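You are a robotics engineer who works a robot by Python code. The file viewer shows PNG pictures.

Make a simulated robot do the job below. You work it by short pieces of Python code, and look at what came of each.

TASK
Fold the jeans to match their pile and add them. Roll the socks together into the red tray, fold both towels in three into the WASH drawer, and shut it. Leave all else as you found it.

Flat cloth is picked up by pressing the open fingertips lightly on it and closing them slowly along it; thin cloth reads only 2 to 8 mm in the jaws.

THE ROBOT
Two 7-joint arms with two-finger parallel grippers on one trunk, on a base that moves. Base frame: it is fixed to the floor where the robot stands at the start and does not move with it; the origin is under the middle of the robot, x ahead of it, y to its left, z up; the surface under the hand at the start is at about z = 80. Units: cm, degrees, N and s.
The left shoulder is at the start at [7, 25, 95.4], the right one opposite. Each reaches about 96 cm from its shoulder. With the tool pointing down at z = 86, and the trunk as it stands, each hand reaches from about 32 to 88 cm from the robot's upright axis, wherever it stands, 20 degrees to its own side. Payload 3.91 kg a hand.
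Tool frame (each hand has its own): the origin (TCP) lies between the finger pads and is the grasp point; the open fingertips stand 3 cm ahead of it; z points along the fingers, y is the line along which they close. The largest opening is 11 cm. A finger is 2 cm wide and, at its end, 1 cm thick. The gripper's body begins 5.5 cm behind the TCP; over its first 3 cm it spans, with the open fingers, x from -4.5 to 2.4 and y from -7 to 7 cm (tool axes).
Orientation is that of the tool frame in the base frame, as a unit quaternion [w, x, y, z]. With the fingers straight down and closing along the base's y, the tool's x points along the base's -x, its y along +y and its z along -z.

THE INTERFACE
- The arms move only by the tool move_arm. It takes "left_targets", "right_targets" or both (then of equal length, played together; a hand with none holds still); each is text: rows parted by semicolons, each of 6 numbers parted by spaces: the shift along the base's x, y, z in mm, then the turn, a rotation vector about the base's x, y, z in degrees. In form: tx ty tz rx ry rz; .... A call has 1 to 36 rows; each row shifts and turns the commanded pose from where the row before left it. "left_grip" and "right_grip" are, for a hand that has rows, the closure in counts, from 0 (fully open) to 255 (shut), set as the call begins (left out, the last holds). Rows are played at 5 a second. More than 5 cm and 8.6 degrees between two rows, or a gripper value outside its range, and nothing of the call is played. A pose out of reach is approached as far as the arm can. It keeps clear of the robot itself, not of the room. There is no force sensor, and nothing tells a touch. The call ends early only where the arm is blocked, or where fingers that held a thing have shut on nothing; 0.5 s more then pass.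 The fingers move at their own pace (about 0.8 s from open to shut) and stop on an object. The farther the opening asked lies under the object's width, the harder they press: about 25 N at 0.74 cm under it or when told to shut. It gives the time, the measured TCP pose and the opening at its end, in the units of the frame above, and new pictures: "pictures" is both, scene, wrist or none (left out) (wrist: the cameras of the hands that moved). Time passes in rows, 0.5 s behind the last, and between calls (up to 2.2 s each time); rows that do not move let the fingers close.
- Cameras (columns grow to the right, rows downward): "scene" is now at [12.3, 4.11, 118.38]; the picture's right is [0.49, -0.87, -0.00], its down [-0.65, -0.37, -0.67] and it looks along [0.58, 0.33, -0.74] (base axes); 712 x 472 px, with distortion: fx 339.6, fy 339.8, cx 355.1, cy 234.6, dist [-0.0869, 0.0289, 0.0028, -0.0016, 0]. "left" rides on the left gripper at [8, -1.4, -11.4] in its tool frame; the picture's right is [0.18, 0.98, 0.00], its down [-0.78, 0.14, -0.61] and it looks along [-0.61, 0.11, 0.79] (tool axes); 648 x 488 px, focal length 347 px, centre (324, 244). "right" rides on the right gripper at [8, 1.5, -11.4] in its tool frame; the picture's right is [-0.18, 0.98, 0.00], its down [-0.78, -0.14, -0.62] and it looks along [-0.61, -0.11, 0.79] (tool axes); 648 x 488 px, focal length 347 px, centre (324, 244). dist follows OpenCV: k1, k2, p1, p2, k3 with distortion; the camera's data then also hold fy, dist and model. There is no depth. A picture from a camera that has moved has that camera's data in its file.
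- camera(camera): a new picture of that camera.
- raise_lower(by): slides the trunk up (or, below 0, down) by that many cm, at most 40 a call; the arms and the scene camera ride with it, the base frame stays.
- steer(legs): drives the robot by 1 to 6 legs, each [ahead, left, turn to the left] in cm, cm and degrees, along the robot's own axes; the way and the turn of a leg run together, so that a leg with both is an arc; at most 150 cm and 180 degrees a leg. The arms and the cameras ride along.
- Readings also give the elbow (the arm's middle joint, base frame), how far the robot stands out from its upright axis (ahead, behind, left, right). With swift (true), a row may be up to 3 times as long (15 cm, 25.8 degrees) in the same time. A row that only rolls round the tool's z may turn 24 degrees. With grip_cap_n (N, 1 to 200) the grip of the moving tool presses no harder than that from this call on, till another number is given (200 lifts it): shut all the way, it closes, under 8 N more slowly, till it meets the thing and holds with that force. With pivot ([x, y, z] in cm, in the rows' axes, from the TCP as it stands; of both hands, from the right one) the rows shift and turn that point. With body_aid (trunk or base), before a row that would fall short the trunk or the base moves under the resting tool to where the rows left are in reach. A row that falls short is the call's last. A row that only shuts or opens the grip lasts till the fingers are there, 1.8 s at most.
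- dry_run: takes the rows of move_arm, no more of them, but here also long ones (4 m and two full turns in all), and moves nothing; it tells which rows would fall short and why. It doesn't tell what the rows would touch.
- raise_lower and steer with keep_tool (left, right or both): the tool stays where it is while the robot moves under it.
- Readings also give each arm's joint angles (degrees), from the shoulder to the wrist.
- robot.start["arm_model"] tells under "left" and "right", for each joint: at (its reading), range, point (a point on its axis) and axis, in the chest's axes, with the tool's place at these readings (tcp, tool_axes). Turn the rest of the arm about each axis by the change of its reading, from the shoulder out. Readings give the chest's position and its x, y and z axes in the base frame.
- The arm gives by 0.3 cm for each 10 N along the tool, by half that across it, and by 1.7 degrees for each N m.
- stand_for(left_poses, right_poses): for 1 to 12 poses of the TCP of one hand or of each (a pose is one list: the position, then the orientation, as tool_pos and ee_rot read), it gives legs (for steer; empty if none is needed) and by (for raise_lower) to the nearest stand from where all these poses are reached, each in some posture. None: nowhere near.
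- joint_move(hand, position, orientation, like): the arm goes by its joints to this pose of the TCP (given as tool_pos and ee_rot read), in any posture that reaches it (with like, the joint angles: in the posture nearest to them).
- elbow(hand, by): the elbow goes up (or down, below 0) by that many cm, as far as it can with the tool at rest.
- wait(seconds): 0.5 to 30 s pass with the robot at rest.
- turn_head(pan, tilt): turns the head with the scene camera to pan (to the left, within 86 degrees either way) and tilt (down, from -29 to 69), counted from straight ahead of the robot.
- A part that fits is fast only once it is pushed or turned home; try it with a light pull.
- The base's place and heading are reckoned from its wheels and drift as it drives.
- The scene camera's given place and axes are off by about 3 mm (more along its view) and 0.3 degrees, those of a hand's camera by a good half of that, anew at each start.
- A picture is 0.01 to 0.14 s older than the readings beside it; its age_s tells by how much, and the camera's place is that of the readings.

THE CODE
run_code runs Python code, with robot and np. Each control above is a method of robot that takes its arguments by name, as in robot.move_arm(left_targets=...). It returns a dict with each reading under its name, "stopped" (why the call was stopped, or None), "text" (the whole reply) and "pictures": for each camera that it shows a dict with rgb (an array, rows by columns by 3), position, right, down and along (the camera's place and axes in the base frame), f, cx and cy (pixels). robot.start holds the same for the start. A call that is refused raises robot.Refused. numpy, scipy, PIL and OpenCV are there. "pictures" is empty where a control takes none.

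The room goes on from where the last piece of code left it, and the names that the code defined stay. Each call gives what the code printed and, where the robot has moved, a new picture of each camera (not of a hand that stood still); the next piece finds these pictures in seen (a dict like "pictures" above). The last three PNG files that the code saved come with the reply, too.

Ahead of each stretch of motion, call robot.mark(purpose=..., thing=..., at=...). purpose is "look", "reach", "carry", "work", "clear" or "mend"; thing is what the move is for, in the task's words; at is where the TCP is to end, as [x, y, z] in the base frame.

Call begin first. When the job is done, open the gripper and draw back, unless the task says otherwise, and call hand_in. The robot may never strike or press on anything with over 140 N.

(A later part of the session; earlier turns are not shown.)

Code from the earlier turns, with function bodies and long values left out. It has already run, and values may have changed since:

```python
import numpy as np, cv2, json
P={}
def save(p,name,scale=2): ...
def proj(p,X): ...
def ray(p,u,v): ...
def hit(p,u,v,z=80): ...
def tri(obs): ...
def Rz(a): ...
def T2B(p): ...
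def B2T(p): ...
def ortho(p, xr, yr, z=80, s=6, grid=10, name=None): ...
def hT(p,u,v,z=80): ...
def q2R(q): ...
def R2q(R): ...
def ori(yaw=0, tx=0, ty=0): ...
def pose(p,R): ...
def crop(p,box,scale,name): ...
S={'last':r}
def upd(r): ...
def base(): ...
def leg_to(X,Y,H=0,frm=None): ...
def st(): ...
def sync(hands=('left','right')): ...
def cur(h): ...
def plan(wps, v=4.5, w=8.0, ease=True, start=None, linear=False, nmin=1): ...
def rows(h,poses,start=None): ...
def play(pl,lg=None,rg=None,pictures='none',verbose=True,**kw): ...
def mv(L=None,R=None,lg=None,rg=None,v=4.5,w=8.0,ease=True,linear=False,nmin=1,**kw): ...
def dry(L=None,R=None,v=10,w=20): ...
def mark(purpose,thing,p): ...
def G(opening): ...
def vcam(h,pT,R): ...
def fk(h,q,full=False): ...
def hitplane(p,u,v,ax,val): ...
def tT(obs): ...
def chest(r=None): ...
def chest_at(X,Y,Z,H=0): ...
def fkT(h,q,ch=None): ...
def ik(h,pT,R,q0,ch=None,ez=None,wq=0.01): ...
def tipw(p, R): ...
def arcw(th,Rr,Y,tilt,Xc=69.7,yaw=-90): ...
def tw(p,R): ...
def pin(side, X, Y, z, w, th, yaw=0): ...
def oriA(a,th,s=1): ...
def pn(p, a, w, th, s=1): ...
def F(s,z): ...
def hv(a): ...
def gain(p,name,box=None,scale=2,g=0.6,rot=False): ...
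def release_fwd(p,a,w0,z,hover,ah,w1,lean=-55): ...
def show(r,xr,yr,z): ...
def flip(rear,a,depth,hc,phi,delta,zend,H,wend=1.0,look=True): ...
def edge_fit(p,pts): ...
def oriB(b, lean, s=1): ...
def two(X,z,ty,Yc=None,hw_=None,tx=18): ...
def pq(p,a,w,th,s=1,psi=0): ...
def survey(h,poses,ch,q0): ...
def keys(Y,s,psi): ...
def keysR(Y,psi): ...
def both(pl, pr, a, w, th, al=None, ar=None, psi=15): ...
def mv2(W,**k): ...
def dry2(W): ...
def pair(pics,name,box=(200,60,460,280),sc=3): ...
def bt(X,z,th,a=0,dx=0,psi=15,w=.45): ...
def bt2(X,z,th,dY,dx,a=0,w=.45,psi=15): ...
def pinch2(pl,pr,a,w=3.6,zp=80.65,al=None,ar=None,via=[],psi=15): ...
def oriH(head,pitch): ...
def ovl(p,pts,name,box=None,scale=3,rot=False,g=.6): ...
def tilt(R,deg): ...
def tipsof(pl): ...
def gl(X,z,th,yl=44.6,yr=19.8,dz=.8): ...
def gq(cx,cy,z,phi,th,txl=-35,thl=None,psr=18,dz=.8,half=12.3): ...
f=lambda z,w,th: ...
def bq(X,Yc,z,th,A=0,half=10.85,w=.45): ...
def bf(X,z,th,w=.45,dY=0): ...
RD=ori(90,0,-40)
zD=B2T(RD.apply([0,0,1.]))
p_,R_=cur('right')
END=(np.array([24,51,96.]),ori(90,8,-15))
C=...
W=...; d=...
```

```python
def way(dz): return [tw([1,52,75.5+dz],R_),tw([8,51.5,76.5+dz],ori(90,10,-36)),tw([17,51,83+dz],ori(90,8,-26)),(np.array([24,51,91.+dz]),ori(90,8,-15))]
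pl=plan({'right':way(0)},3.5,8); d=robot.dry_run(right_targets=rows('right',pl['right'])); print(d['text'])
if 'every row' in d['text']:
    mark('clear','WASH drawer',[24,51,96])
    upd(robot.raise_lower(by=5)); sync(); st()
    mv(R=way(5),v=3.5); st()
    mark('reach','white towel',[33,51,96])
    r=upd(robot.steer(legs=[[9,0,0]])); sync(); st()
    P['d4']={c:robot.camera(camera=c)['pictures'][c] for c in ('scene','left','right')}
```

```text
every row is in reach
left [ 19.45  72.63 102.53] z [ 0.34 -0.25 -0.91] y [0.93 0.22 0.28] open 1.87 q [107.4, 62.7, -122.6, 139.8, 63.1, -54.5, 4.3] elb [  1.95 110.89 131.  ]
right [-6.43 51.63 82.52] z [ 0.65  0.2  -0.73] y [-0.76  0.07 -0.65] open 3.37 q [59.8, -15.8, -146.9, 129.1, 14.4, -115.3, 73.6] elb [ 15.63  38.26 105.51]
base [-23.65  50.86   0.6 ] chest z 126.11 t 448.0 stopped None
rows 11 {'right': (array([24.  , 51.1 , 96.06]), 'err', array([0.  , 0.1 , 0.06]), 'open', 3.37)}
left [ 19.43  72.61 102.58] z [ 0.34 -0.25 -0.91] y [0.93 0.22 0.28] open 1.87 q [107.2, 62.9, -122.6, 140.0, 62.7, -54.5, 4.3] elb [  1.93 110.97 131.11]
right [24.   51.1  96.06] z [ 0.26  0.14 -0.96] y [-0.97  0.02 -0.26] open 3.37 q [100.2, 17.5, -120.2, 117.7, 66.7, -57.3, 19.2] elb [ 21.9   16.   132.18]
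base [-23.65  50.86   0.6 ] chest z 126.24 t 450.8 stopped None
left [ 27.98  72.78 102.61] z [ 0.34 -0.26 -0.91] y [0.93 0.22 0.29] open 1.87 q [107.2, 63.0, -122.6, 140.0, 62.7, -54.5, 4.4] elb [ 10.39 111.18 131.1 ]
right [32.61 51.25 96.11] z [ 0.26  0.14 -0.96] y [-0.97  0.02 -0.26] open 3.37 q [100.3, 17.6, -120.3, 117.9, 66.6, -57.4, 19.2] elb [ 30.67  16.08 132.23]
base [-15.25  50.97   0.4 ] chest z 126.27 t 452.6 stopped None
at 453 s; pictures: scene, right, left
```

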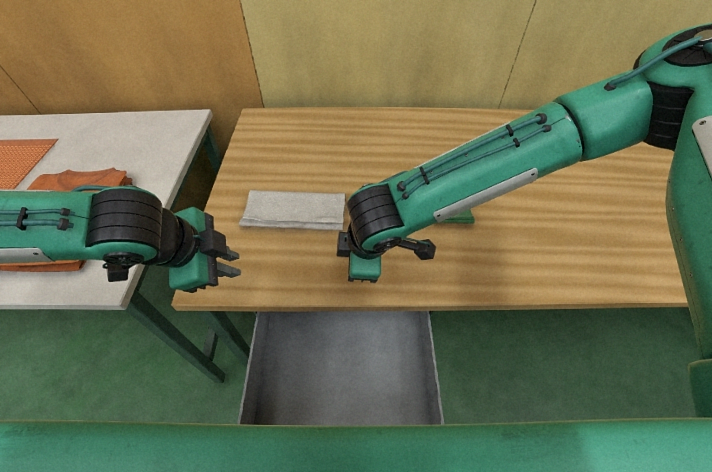

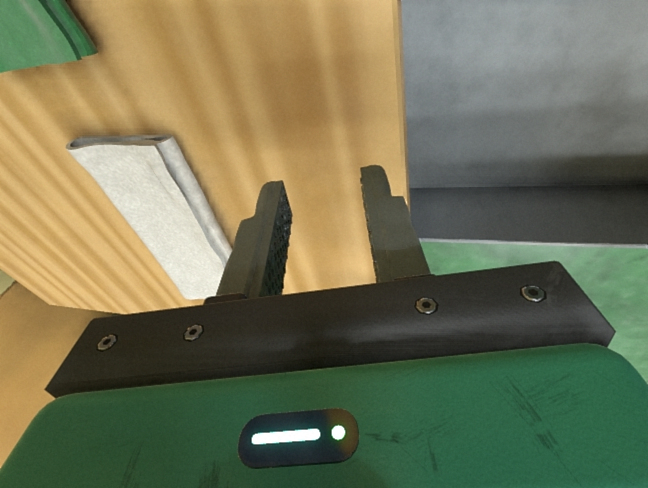

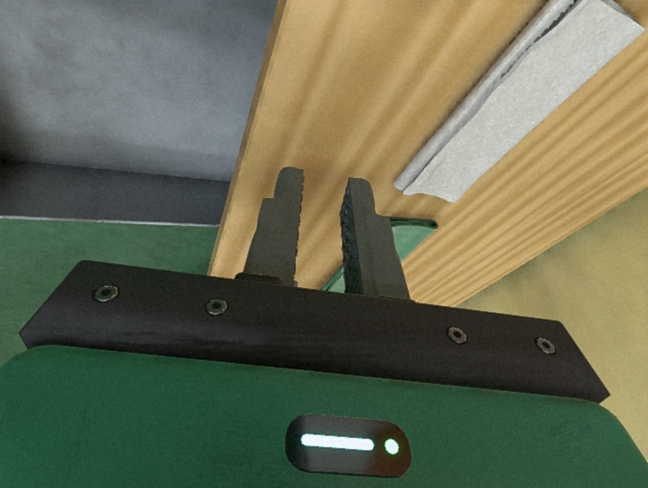

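```python
g=P['d4']
def lineYZ(obs,X=20):
    A=[];b=[]
    for p,a1,a2 in obs:
        n=B2T(np.cross(ray(p,*a1),ray(p,*a2))); n/=np.linalg.norm(n); o=B2T(p['position'])
        A.append(n[1:]); b.append(n@o-n[0]*X)
    return np.linalg.lstsq(np.array(A),np.array(b),rcond=None)[0]
gain(g['scene'],'a.png',(220,290,460,430),5,.5); gain(g['right'],'b.png',(390,140,648,270),4,.5); gain(g['left'],'c.png',(0,130,258,250),4,.5)
s=g['scene']
for u,v in [(239,225.5),(344,229.5),(251,191),(345,194.5)]: print(hT(s,u,v,81))
print('edge',hT(s,200,305.5,80),hT(s,350,304.5,80),hT(s,600,303,80))
```

```text
[53.2  81.99 81.  ]
[52.13 54.64 81.  ]
[65.83 81.41 81.  ]
[64.61 54.75 81.  ]
edge [30.88 86.26 80.  ] [31.73 52.71 80.  ] [32.17 -4.96 80.  ]
at 453 s; pictures: a.png, b.png, c.png
```

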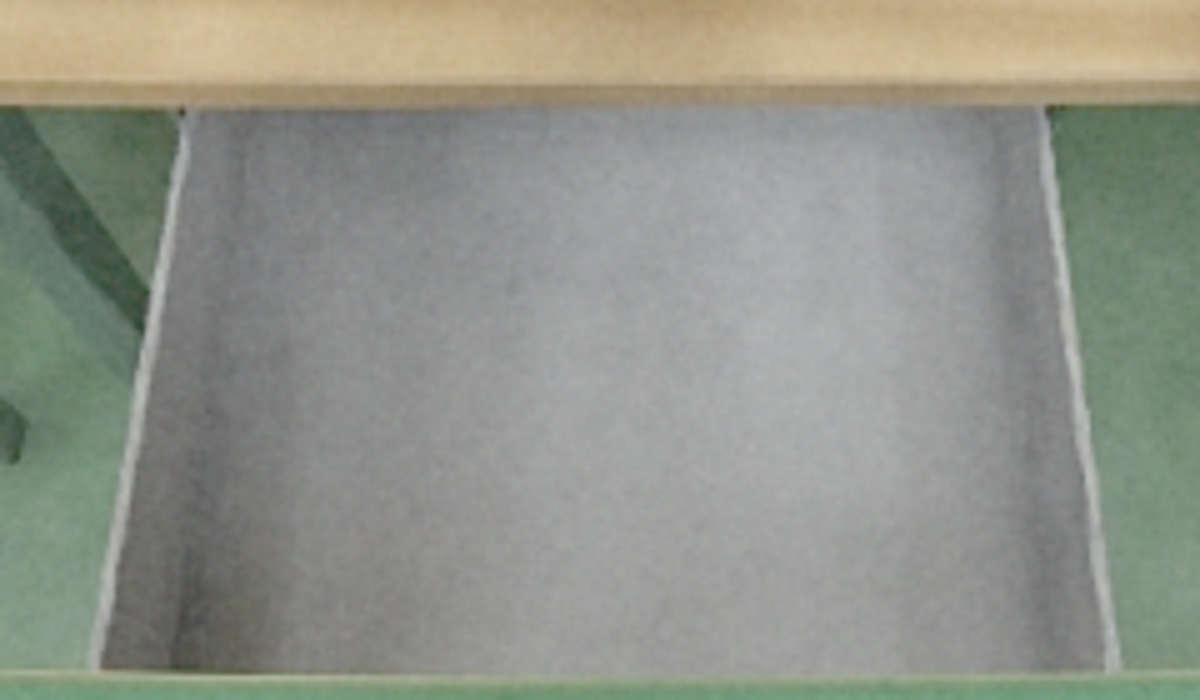

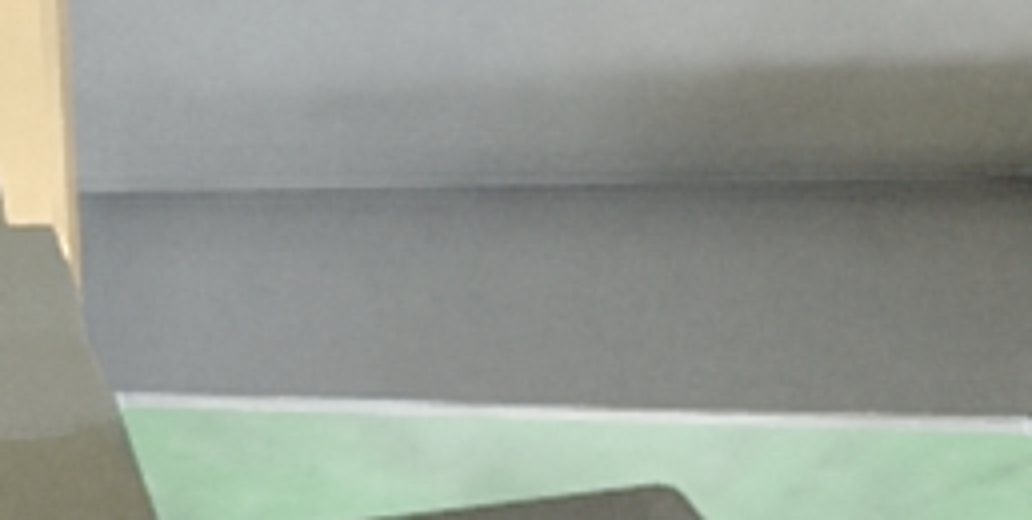

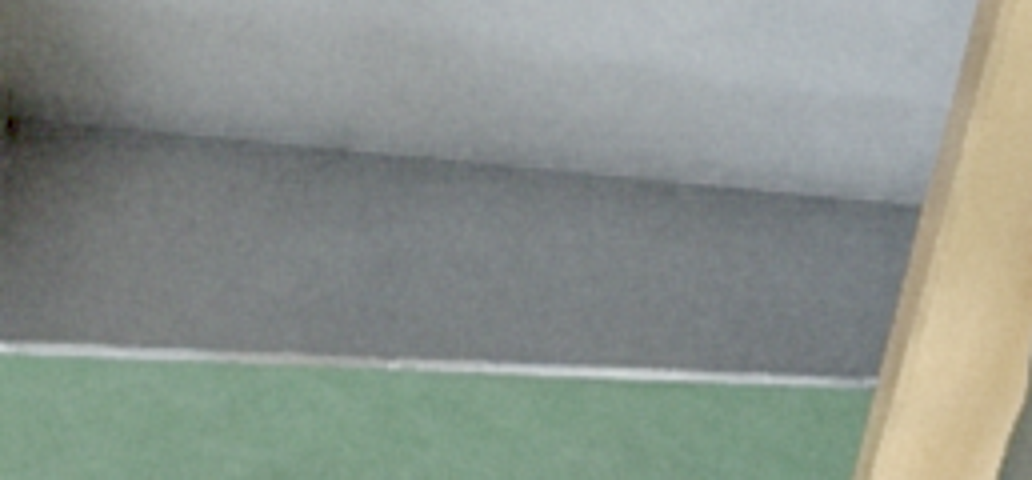

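```python
qs=lambda x,y:(220+x/5-.4,290+y/5-.4); qr=lambda x,y:(390+x/4-.4,140+y/4-.4); ql=lambda x,y:(x/4-.4,130+y/4-.4)
tl=lineYZ([(g['scene'],qs(189,130),qs(102,660)),(g['right'],qr(120,393),qr(1020,418))])
tr=lineYZ([(g['scene'],qs(1040,130),qs(1107,660)),(g['left'],ql(10,342),ql(870,377))]); print('top inner',tl,tr)
print('floor L',hitplane(g['right'],*qr(90,192),1,tl[0]),hitplane(g['right'],*qr(1000,177),1,tl[0]))
print('floor R',hitplane(g['left'],*ql(900,205),1,tr[0]),hitplane(g['left'],*ql(12,123),1,tr[0]))
def tq(X,Yc,z,th,w,A=0,half=7.4,psi=6):
    e=np.array([-np.sin(np.radians(A)),np.cos(np.radians(A))]); c=np.array([X,Yc])
    return both([*(c+half*e),z],[*(c-half*e),z],A,w,th,psi=psi)
Ww=[tq(57,68.3,86,11,5.2,-2.2),tq(57,68.3,81.25,11,5.2,-2.2),tq(57,68.3,81.25,28,1.5,-2.2),tq(55,66,92,28,1.5),tq(28,54.4,91,20,1.5),tq(28.5,54.4,73,25,1.5),tq(23,54.4,66.5,25,1.5),tq(18,54.4,68,15,2.5),tq(20,54.4,88,15,2.5)]
Wg=[tq(45,40,88,11,5.2),tq(58.8,33.9,81.25,11,5.2),tq(58.8,33.9,81.25,28,1.5),tq(55,36,92,28,1.5),tq(18,54.4,91,15,1.5),tq(16,54.4,73,10,1.5),tq(10,54.4,67,0,1.5),tq(8,54.4,72,0,2.5)]
dry2(Ww); dry2(Wg)
```

```text
top inner [74.38 74.2 ] [34.4  74.44]
floor L [31.66 74.38 64.21] [ 4.56 74.38 63.86]
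floor R [33.64 34.4  64.48] [ 2.37 34.4  64.77]
dry n= 29 every row is in reach
dry n= 29 every row is in reach
at 453 s; pictures: scene
```

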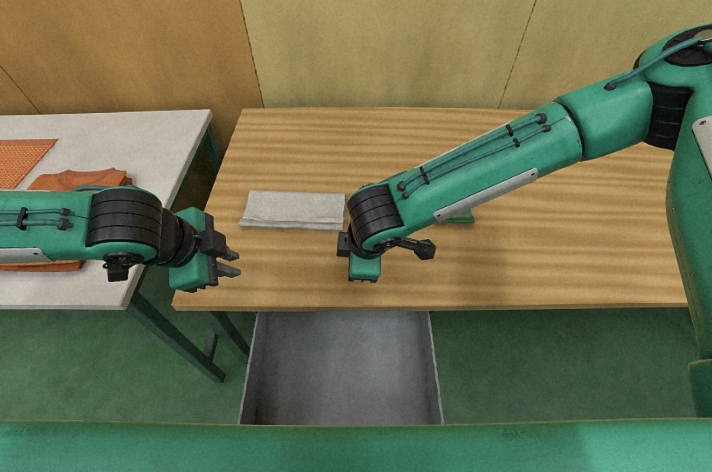

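```python
PRE=tq(57,68.3,85,11,5.2,-2.2)
mark('reach','white towel',tq(57,68.3,81.25,11,5.2,-2.2)[0][0])
W=[(tw([47,76.5,92],ori(-88,-9,-14)),tw([48,58.5,90.5],ori(89,7,-12))),PRE]
if dry2(W):
    r=mv2(W,lg=G(5.2),rg=G(5.2),pictures='both'); st(); P['w1']=r['pictures']
    gain(r['pictures']['left'],'a.png',(160,0,520,300),3,.8);gain(r['pictures']['right'],'b.png',(130,0,490,300),3,.8)
```

```text
dry n= 7 every row is in reach
rows 9 {'left': (array([54.22, 76.15, 87.37]), 'err', array([ 0.04,  0.02, -0.06]), 'open', 5.27), 'right': (array([53.65, 60.57, 87.46]), 'err', array([ 0.07, -0.14,  0.03]), 'open', 5.27)}
left [54.22 76.15 87.37] z [ 0.19 -0.11 -0.98] y [ 0.98 -0.03  0.19] open 5.27 q [89.8, 34.9, -121.4, 79.3, 92.7, -46.6, -48.4] elb [ 25.2   97.96 125.09]
right [53.65 60.57 87.46] z [ 0.19  0.1  -0.98] y [-0.98  0.04 -0.19] open 5.27 q [84.1, -1.8, -115.0, 59.9, 88.6, -55.4, -21.8] elb [ 31.91  29.68 121.41]
base [-15.26  50.98   0.4 ] chest z 126.28 t 455.5 stopped None
at 456 s; pictures: scene, right, left, a.png, b.png
```

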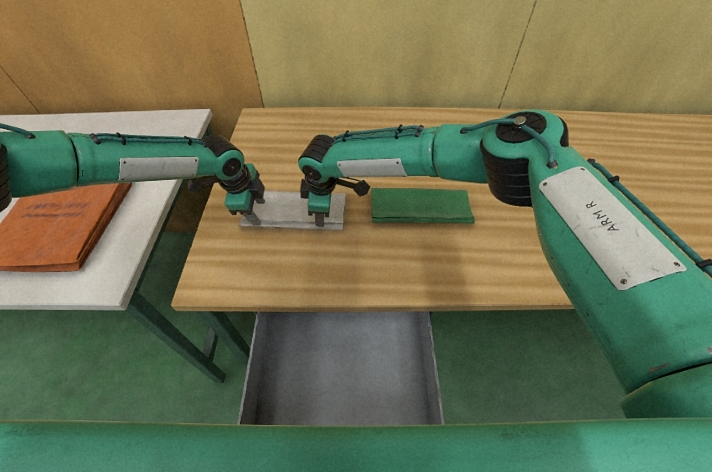

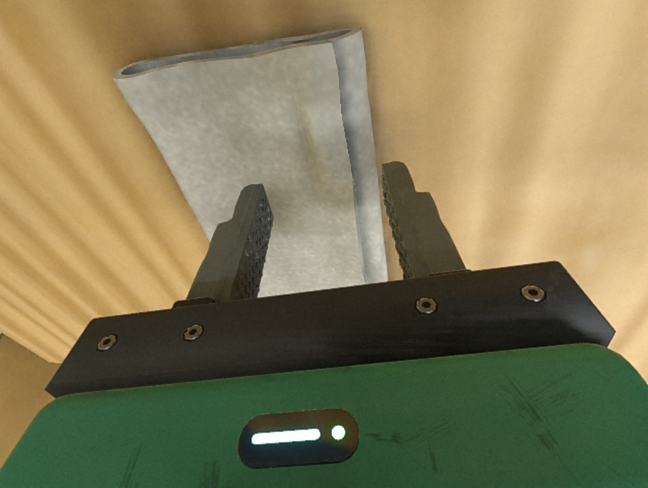

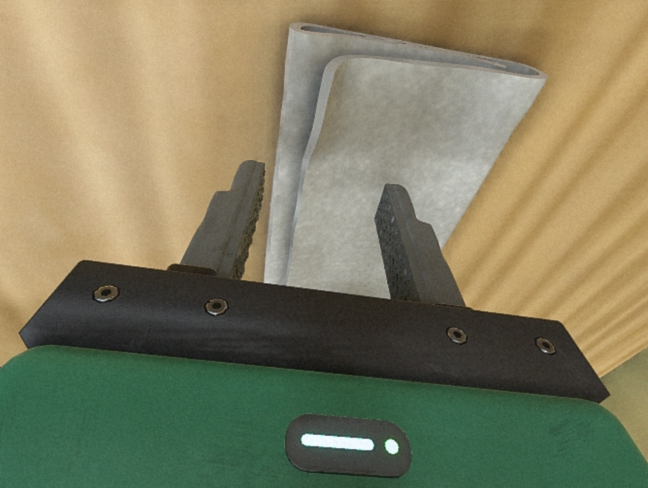

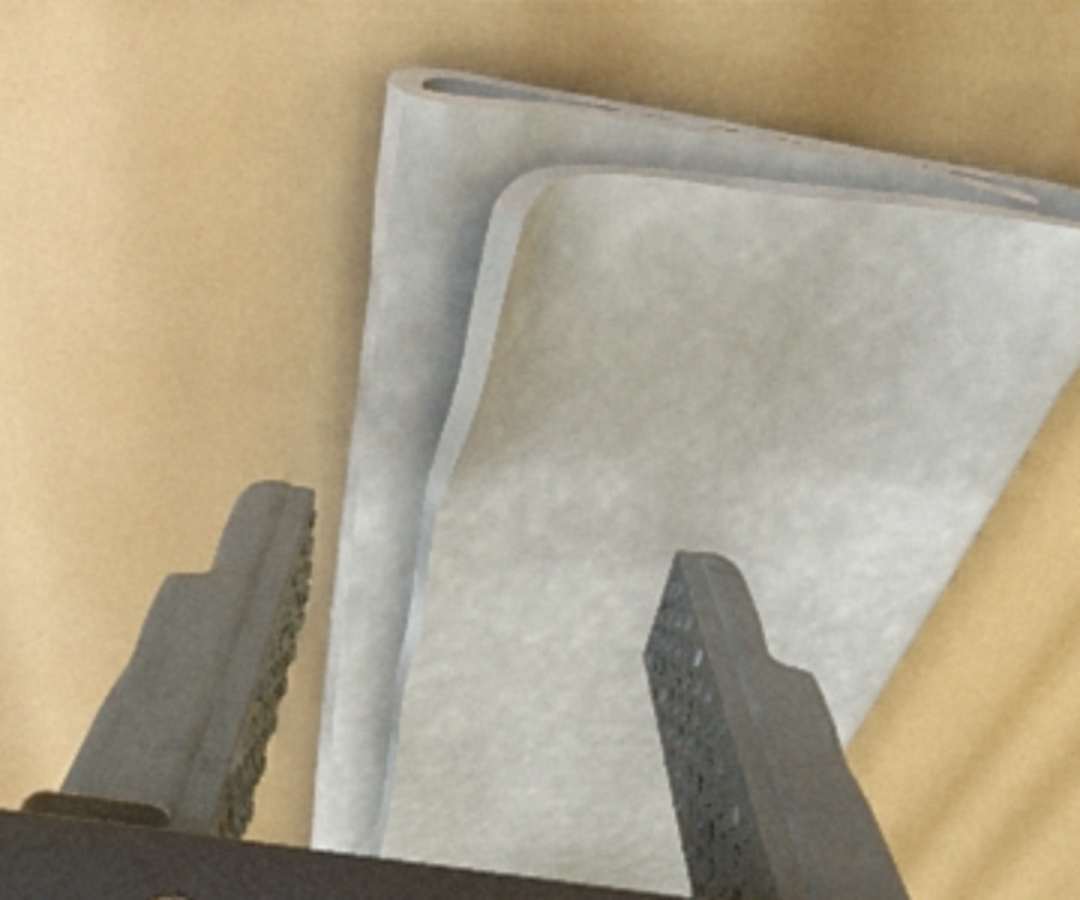

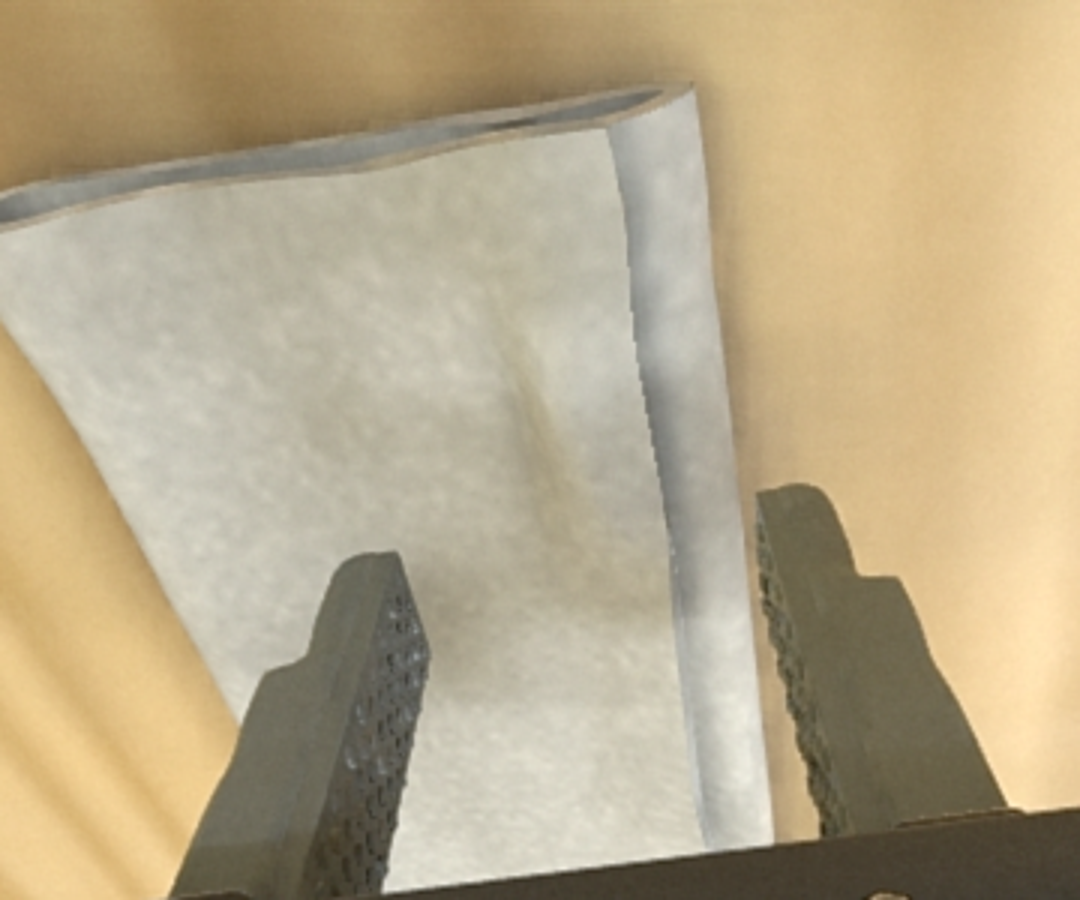

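```python
g=P['w1']
print('L nose',[hT(g['left'],u,v,80.9) for u,v in [(289,27),(277,150),(265,275)]])
print('L flap',[hT(g['left'],u,v,z) for u,v,z in [(324,68,82.2),(302,165,81.8),(287,280,81.6)]])
print('L far',[hT(g['left'],u,v,81) for u,v in [(547,77),(445,245)]])
print('R nose',[hT(g['right'],u,v,80.9) for u,v in [(361,29),(374,150),(387,278)]])
print('R flap',[hT(g['right'],u,v,81.7) for u,v in [(333,43),(351,170),(365,280)]])
print('R far',[hT(g['right'],u,v,81) for u,v in [(113,79),(208,238)]])
```

```text
L nose [array([53.13, 81.58, 80.9 ]), array([52.91, 75.87, 80.9 ]), array([52.53, 65.68, 80.9 ])]
L flap [array([54.54, 80.54, 82.2 ]), array([54.15, 75.57, 81.8 ]), array([54.06, 65.87, 81.6 ])]
L far [array([66.49, 80.73, 81.  ]), array([65.88, 68.49, 81.  ])]
R nose [array([52.1 , 55.41, 80.9 ]), array([52.23, 61.08, 80.9 ]), array([52.51, 71.69, 80.9 ])]
R flap [array([53.21, 55.52, 81.7 ]), array([53.46, 61.67, 81.7 ]), array([53.97, 70.94, 81.7 ])]
R far [array([65.03, 55.38, 81.  ]), array([65.2 , 66.84, 81.  ])]
at 456 s; pictures: none, as the robot has not moved
```

```python
def pinch3(X,Yc,A):
    f=lambda z,th,w: tq(X,Yc,z,th,w,A)
    mv2([f(83,10,5.0)],lg=G(5.0),rg=G(5.0),v=2.5,ease=False)
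    r=mv2([f(81.25,10,5.0)],v=1.0,pictures='wrist'); S['down']=r['pictures']
    for z,th,w in ((81.25,13.5,3.4),(81.3,19,2.3)):
        try: mv2([f(z,th,w)],lg=G(w),rg=G(w),ease=False)
        except RuntimeError:
            if 'held thing' not in S['last']['stopped']: raise
    return mv2([f(81.4,27,1.4)],lg=255,rg=255,ease=False,nmin=2,pictures='both')
r=pinch3(56.8,68.45,-2.4); st(); P['w2']=r['pictures']
gain(r['pictures']['left'],'a.png',(160,0,520,300),3,.8);gain(r['pictures']['right'],'b.png',(130,0,490,300),3,.8)
```

```text
rows 1 {'left': (array([54.16, 76.29, 85.55]), 'err', array([0.02, 0.01, 0.05]), 'open', 4.97), 'right': (array([53.58, 60.79, 85.56]), 'err', array([ 0.08, -0.08,  0.06]), 'open', 4.97)}
rows 2 {'left': (array([54.21, 76.26, 83.74]), 'err', array([ 0.06, -0.02, -0.01]), 'open', 4.97), 'right': (array([53.63, 60.78, 83.84]), 'err', array([ 0.13, -0.09,  0.09]), 'open', 4.97)}
rows 1 {'left': (array([54.8 , 76.26, 83.73]), 'err', array([ 0.02,  0.01, -0.02]), 'open', 3.4), 'right': (array([54.22, 60.75, 83.85]), 'err', array([ 0.09, -0.09,  0.1 ]), 'open', 3.39)}
rows 1 {'left': (array([55.05, 76.19, 83.68]), 'err', array([-0.02, -0.05, -0.07]), 'open', 2.18), 'right': (array([54.5 , 60.66, 83.8 ]), 'err', array([ 0.08, -0.17,  0.05]), 'open', 2.12)}
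rows 2 {'left': (array([55.09, 76.15, 83.67]), 'err', array([-0.06, -0.09, -0.07]), 'open', 0.87), 'right': (array([54.6 , 60.72, 83.84]), 'err', array([ 0.1, -0.1,  0.1]), 'open', 0.91)}
left [55.09 76.15 83.67] z [ 0.45 -0.12 -0.88] y [ 0.89 -0.04  0.46] open 0.87 q [84.4, 36.9, -121.8, 83.2, 62.5, -33.3, -27.0] elb [ 24.16  99.14 122.29]
right [54.6  60.72 83.84] z [ 0.45  0.09 -0.89] y [-0.89  0.04 -0.45] open 0.91 q [83.5, -3.9, -124.3, 63.5, 67.3, -45.5, -1.1] elb [ 31.68  30.96 120.9 ]
base [-15.26  50.98   0.4 ] chest z 126.49 t 460.6 stopped None
at 461 s; pictures: scene, right, left, a.png, b.png
```

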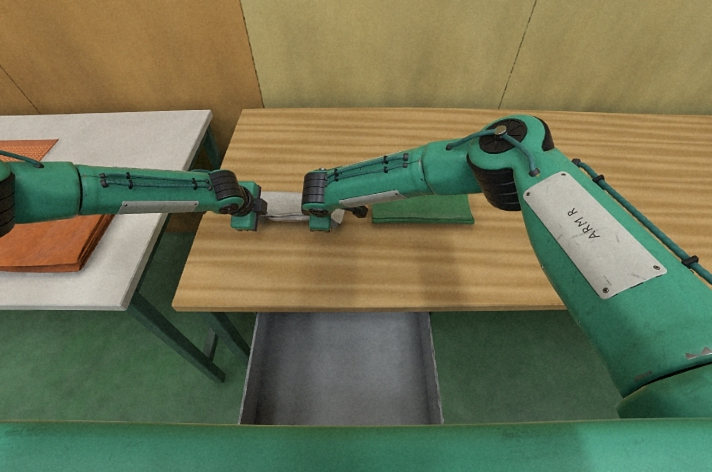

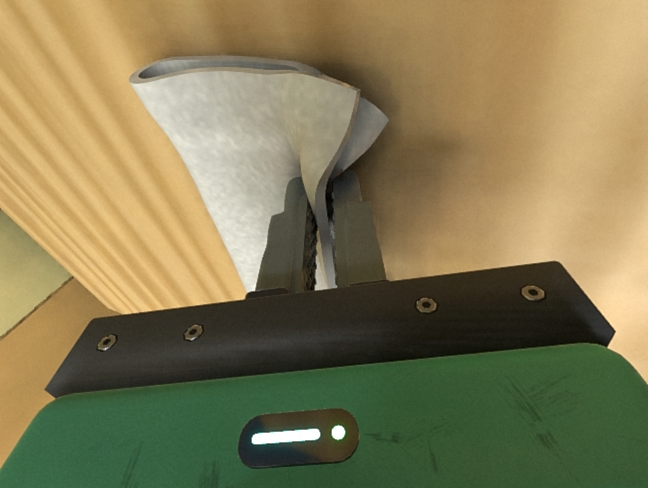

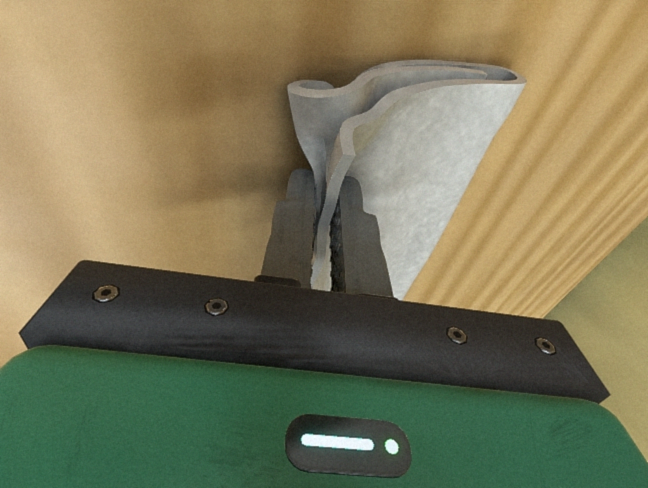

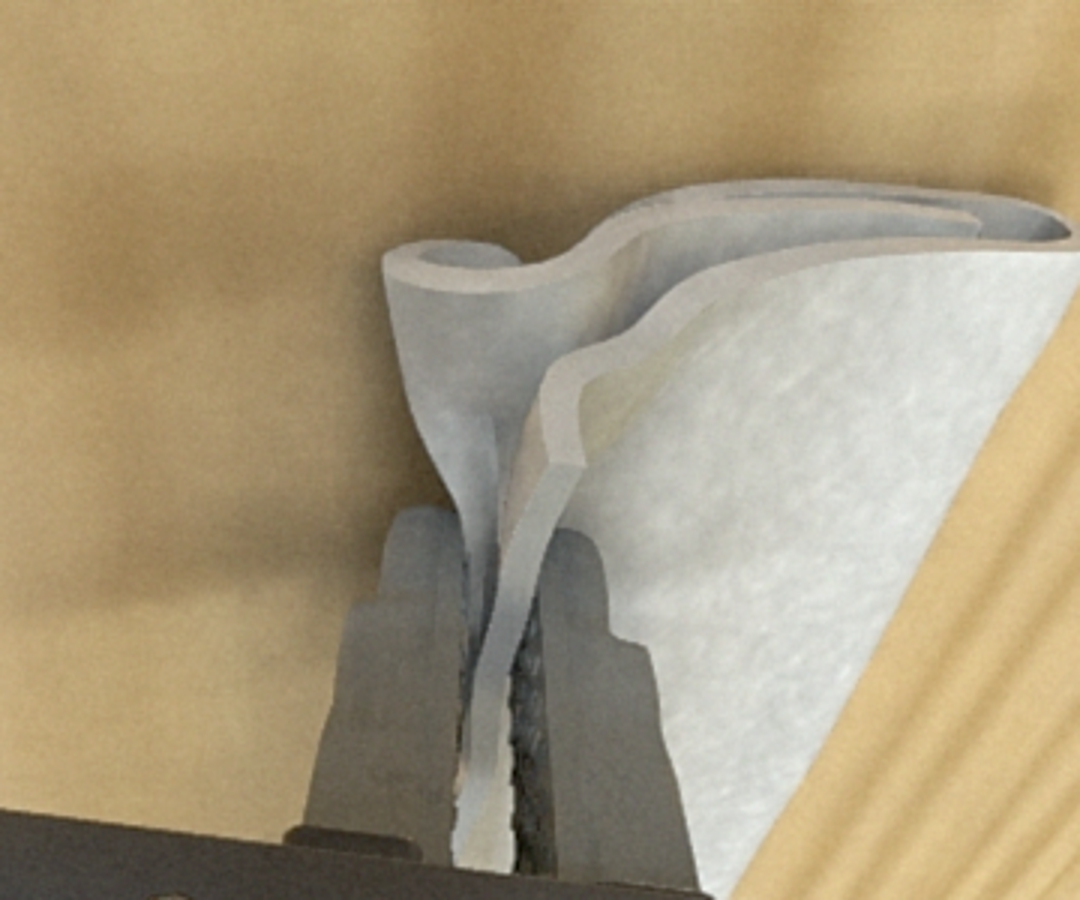

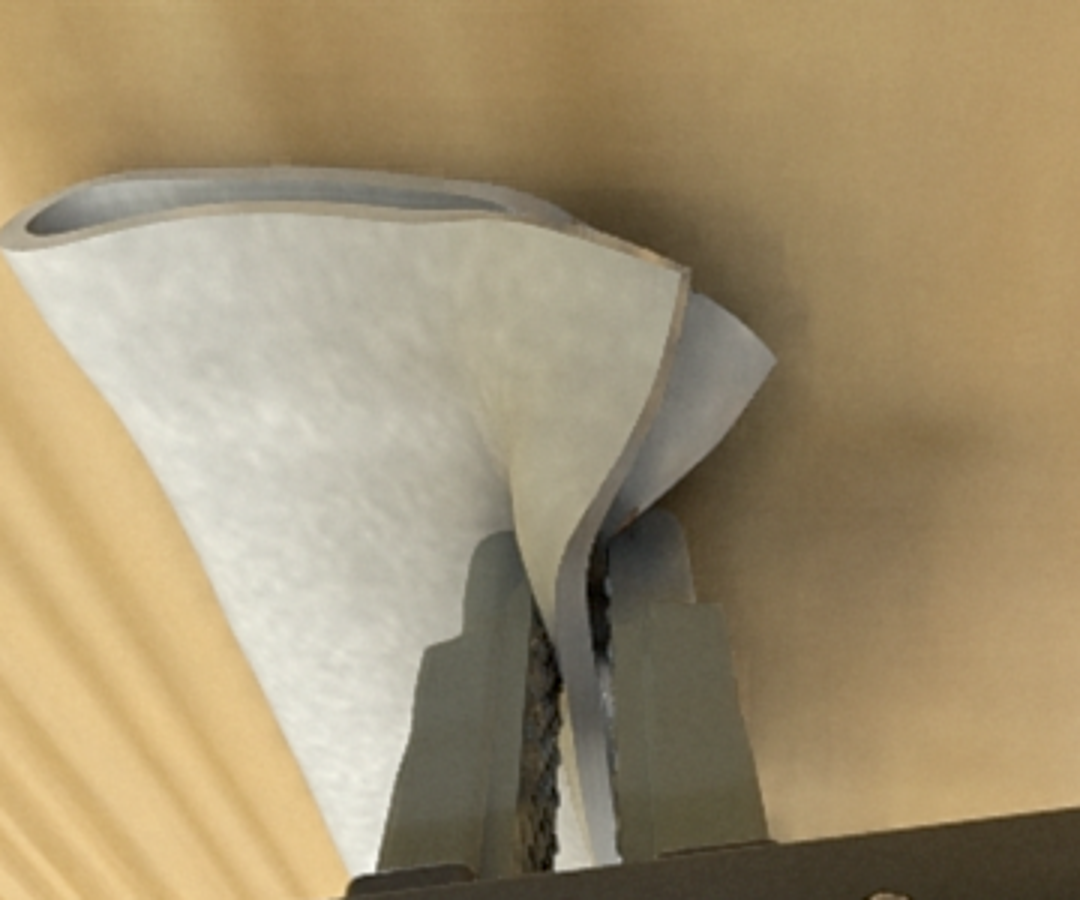

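```python
mark('carry','white towel',tq(23,54.4,66.5,25,.9)[0][0])
r=mv2([tq(57.3,68.4,84,28,.9,-2.2),tq(57.5,68,88,30,.9,-1.5)],v=2,pictures='both'); st(); P['w3']=r['pictures']
gain(r['pictures']['left'],'a.png',(160,0,520,300),3,.8);gain(r['pictures']['right'],'b.png',(130,0,490,300),3,.8); gain(r['pictures']['scene'],'c.png',(200,140,380,260),6,.8)
```

```text
rows 5 {'left': (array([55.79, 75.71, 90.27]), 'err', array([-0.03, -0.05, -0.09]), 'open', 0.85), 'right': (array([55.58, 60.24, 90.38]), 'err', array([ 0.17, -0.1 ,  0.02]), 'open', 0.9)}
left [55.79 75.71 90.27] z [ 0.49 -0.12 -0.86] y [ 0.87 -0.02  0.5 ] open 0.85 q [89.6, 39.8, -119.3, 89.2, 61.4, -38.2, -25.0] elb [ 23.19 100.76 125.31]
right [55.58 60.24 90.38] z [ 0.49  0.09 -0.86] y [-0.87  0.02 -0.49] open 0.9 q [89.5, -0.8, -121.5, 70.3, 66.3, -48.8, -0.2] elb [ 32.22  28.82 125.09]
base [-15.26  50.98   0.4 ] chest z 126.49 t 462.1 stopped None
at 462 s; pictures: scene, right, left, a.png, b.png, c.png
```

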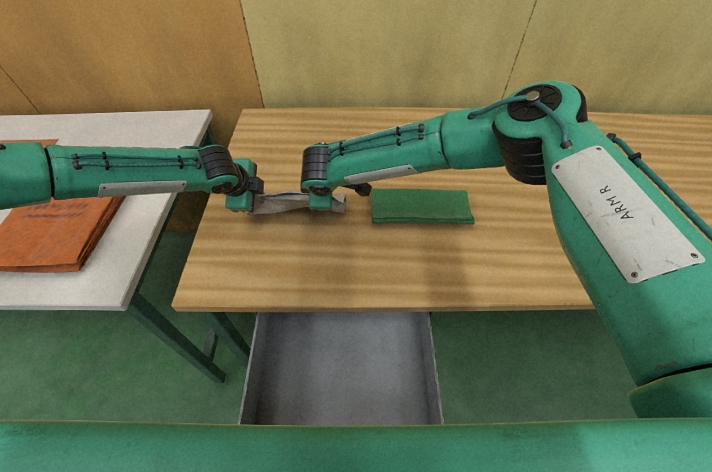

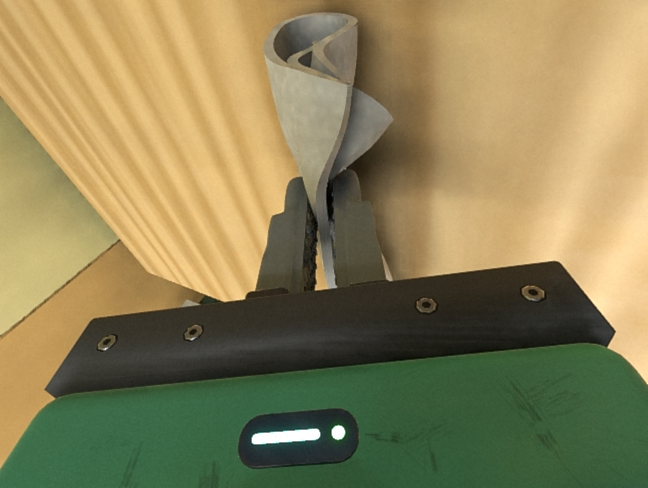

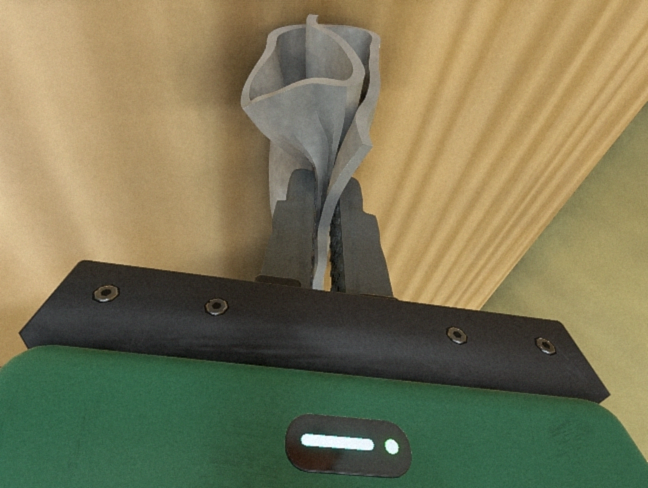

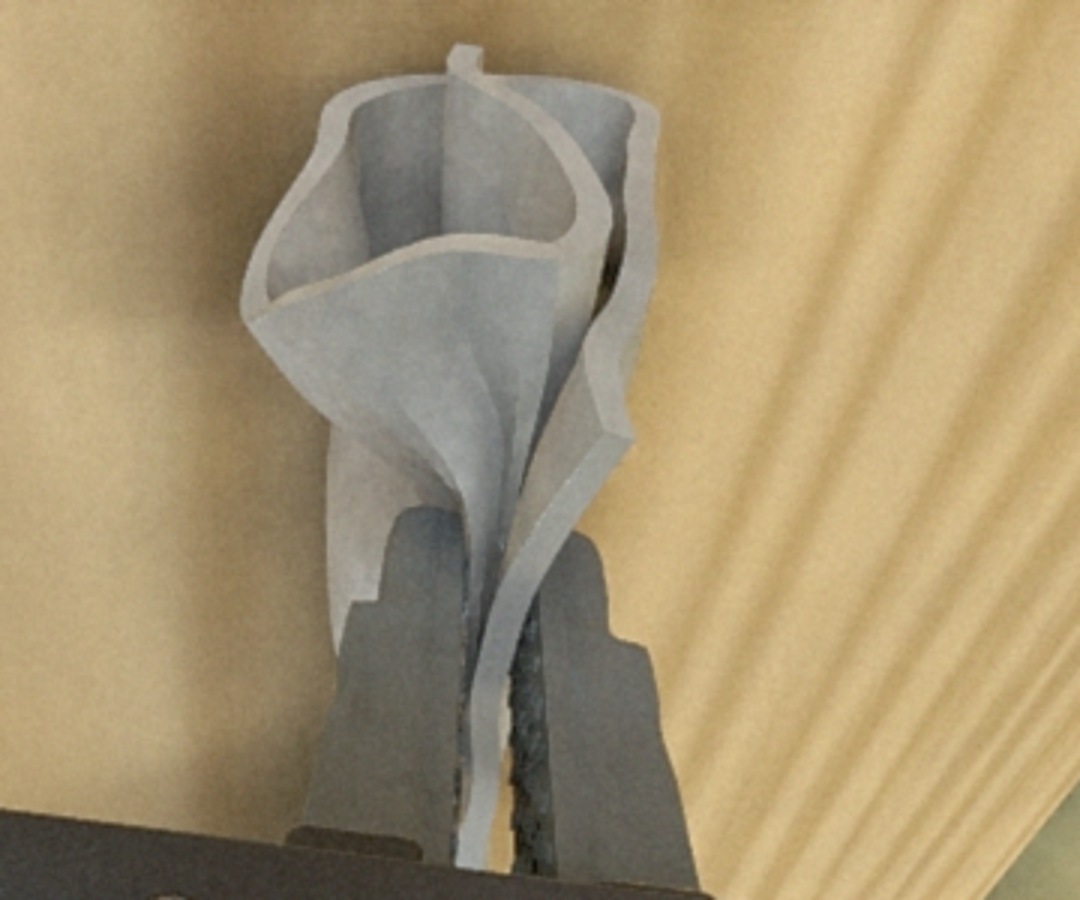

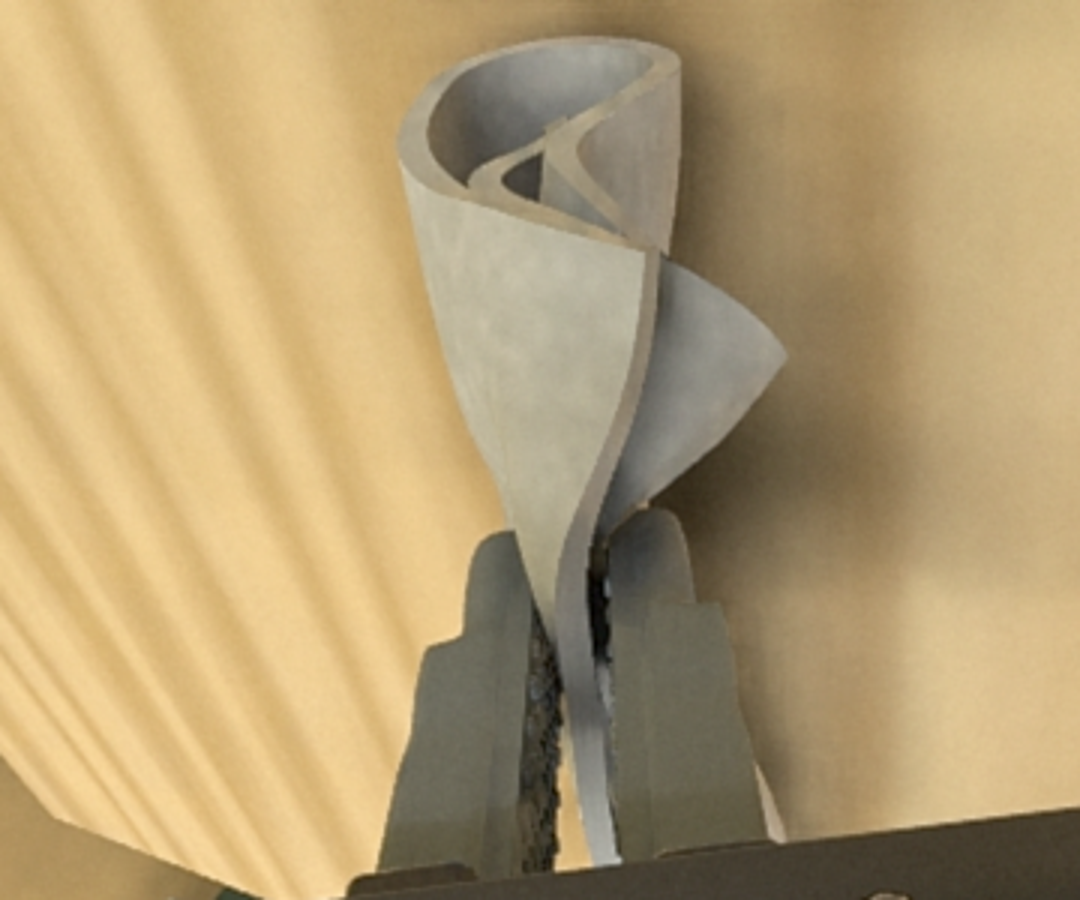

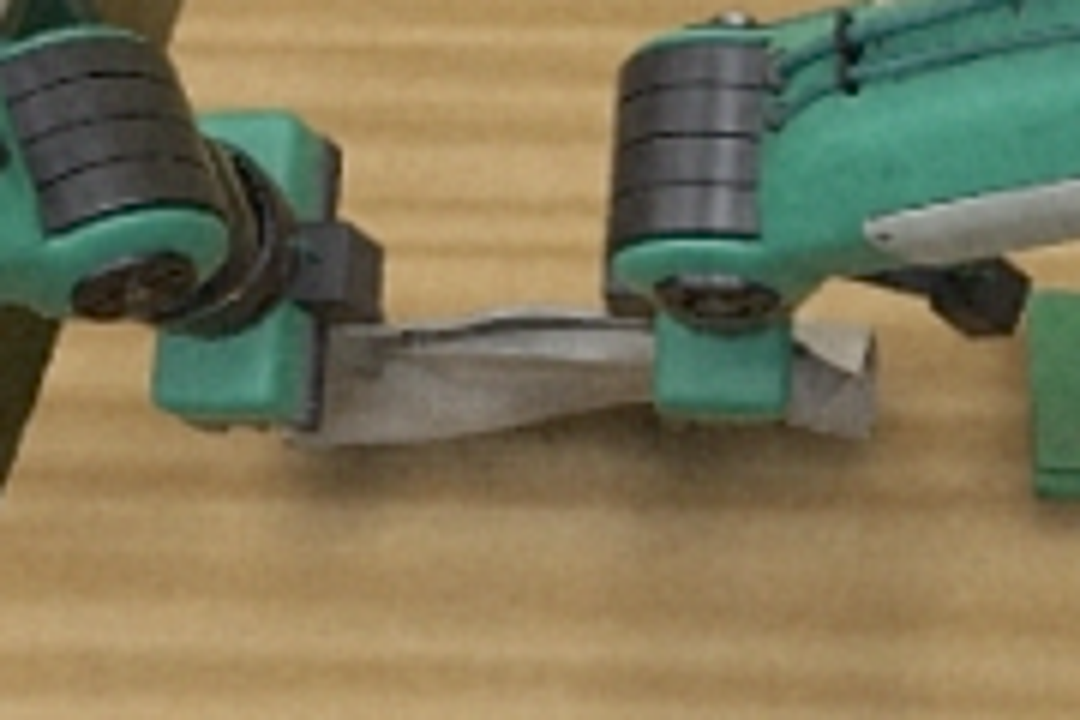

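```python
W=[tq(54,65.5,93,30,.9,-1),tq(39,57,93.5,30,.9,0),tq(27.5,54.4,91.5,30,.9,.4),tq(26.6,54.4,83,30,.9,.4),tq(27.2,54.4,77.5,30,.9,.4),tq(28.5,54.4,74.3,30,.9,.4)]
if dry2(W):
    r=mv2(W,v=3.5,pictures='both'); st(); P['w4']=r['pictures']
    gain(r['pictures']['left'],'a.png',(160,0,520,300),3,.8);gain(r['pictures']['right'],'b.png',(130,0,490,300),3,.8)
```

```text
dry n= 11 every row is in reach
rows 17 {'left': (array([26.56, 62.05, 76.61]), 'err', array([-0.01, -0.05, -0.05]), 'open', 0.85), 'right': (array([26.73, 46.6 , 76.75]), 'err', array([ 0.06, -0.08,  0.09]), 'open', 0.89)}
left [26.56 62.05 76.61] z [ 0.49 -0.1  -0.86] y [0.87 0.01 0.5 ] open 0.85 q [66.2, 31.2, -124.4, 117.8, 12.3, -68.4, 26.4] elb [ 23.06  95.84 111.02]
right [26.73 46.6  76.75] z [ 0.5   0.11 -0.86] y [-0.87 -0.01 -0.5 ] open 0.89 q [68.7, 20.8, -126.3, 114.5, 16.9, -71.1, 32.3] elb [ 27.39  13.76 111.3 ]
base [-15.26  50.98   0.4 ] chest z 126.18 t 467.2 stopped None
at 467 s; pictures: scene, right, left, a.png, b.png
```

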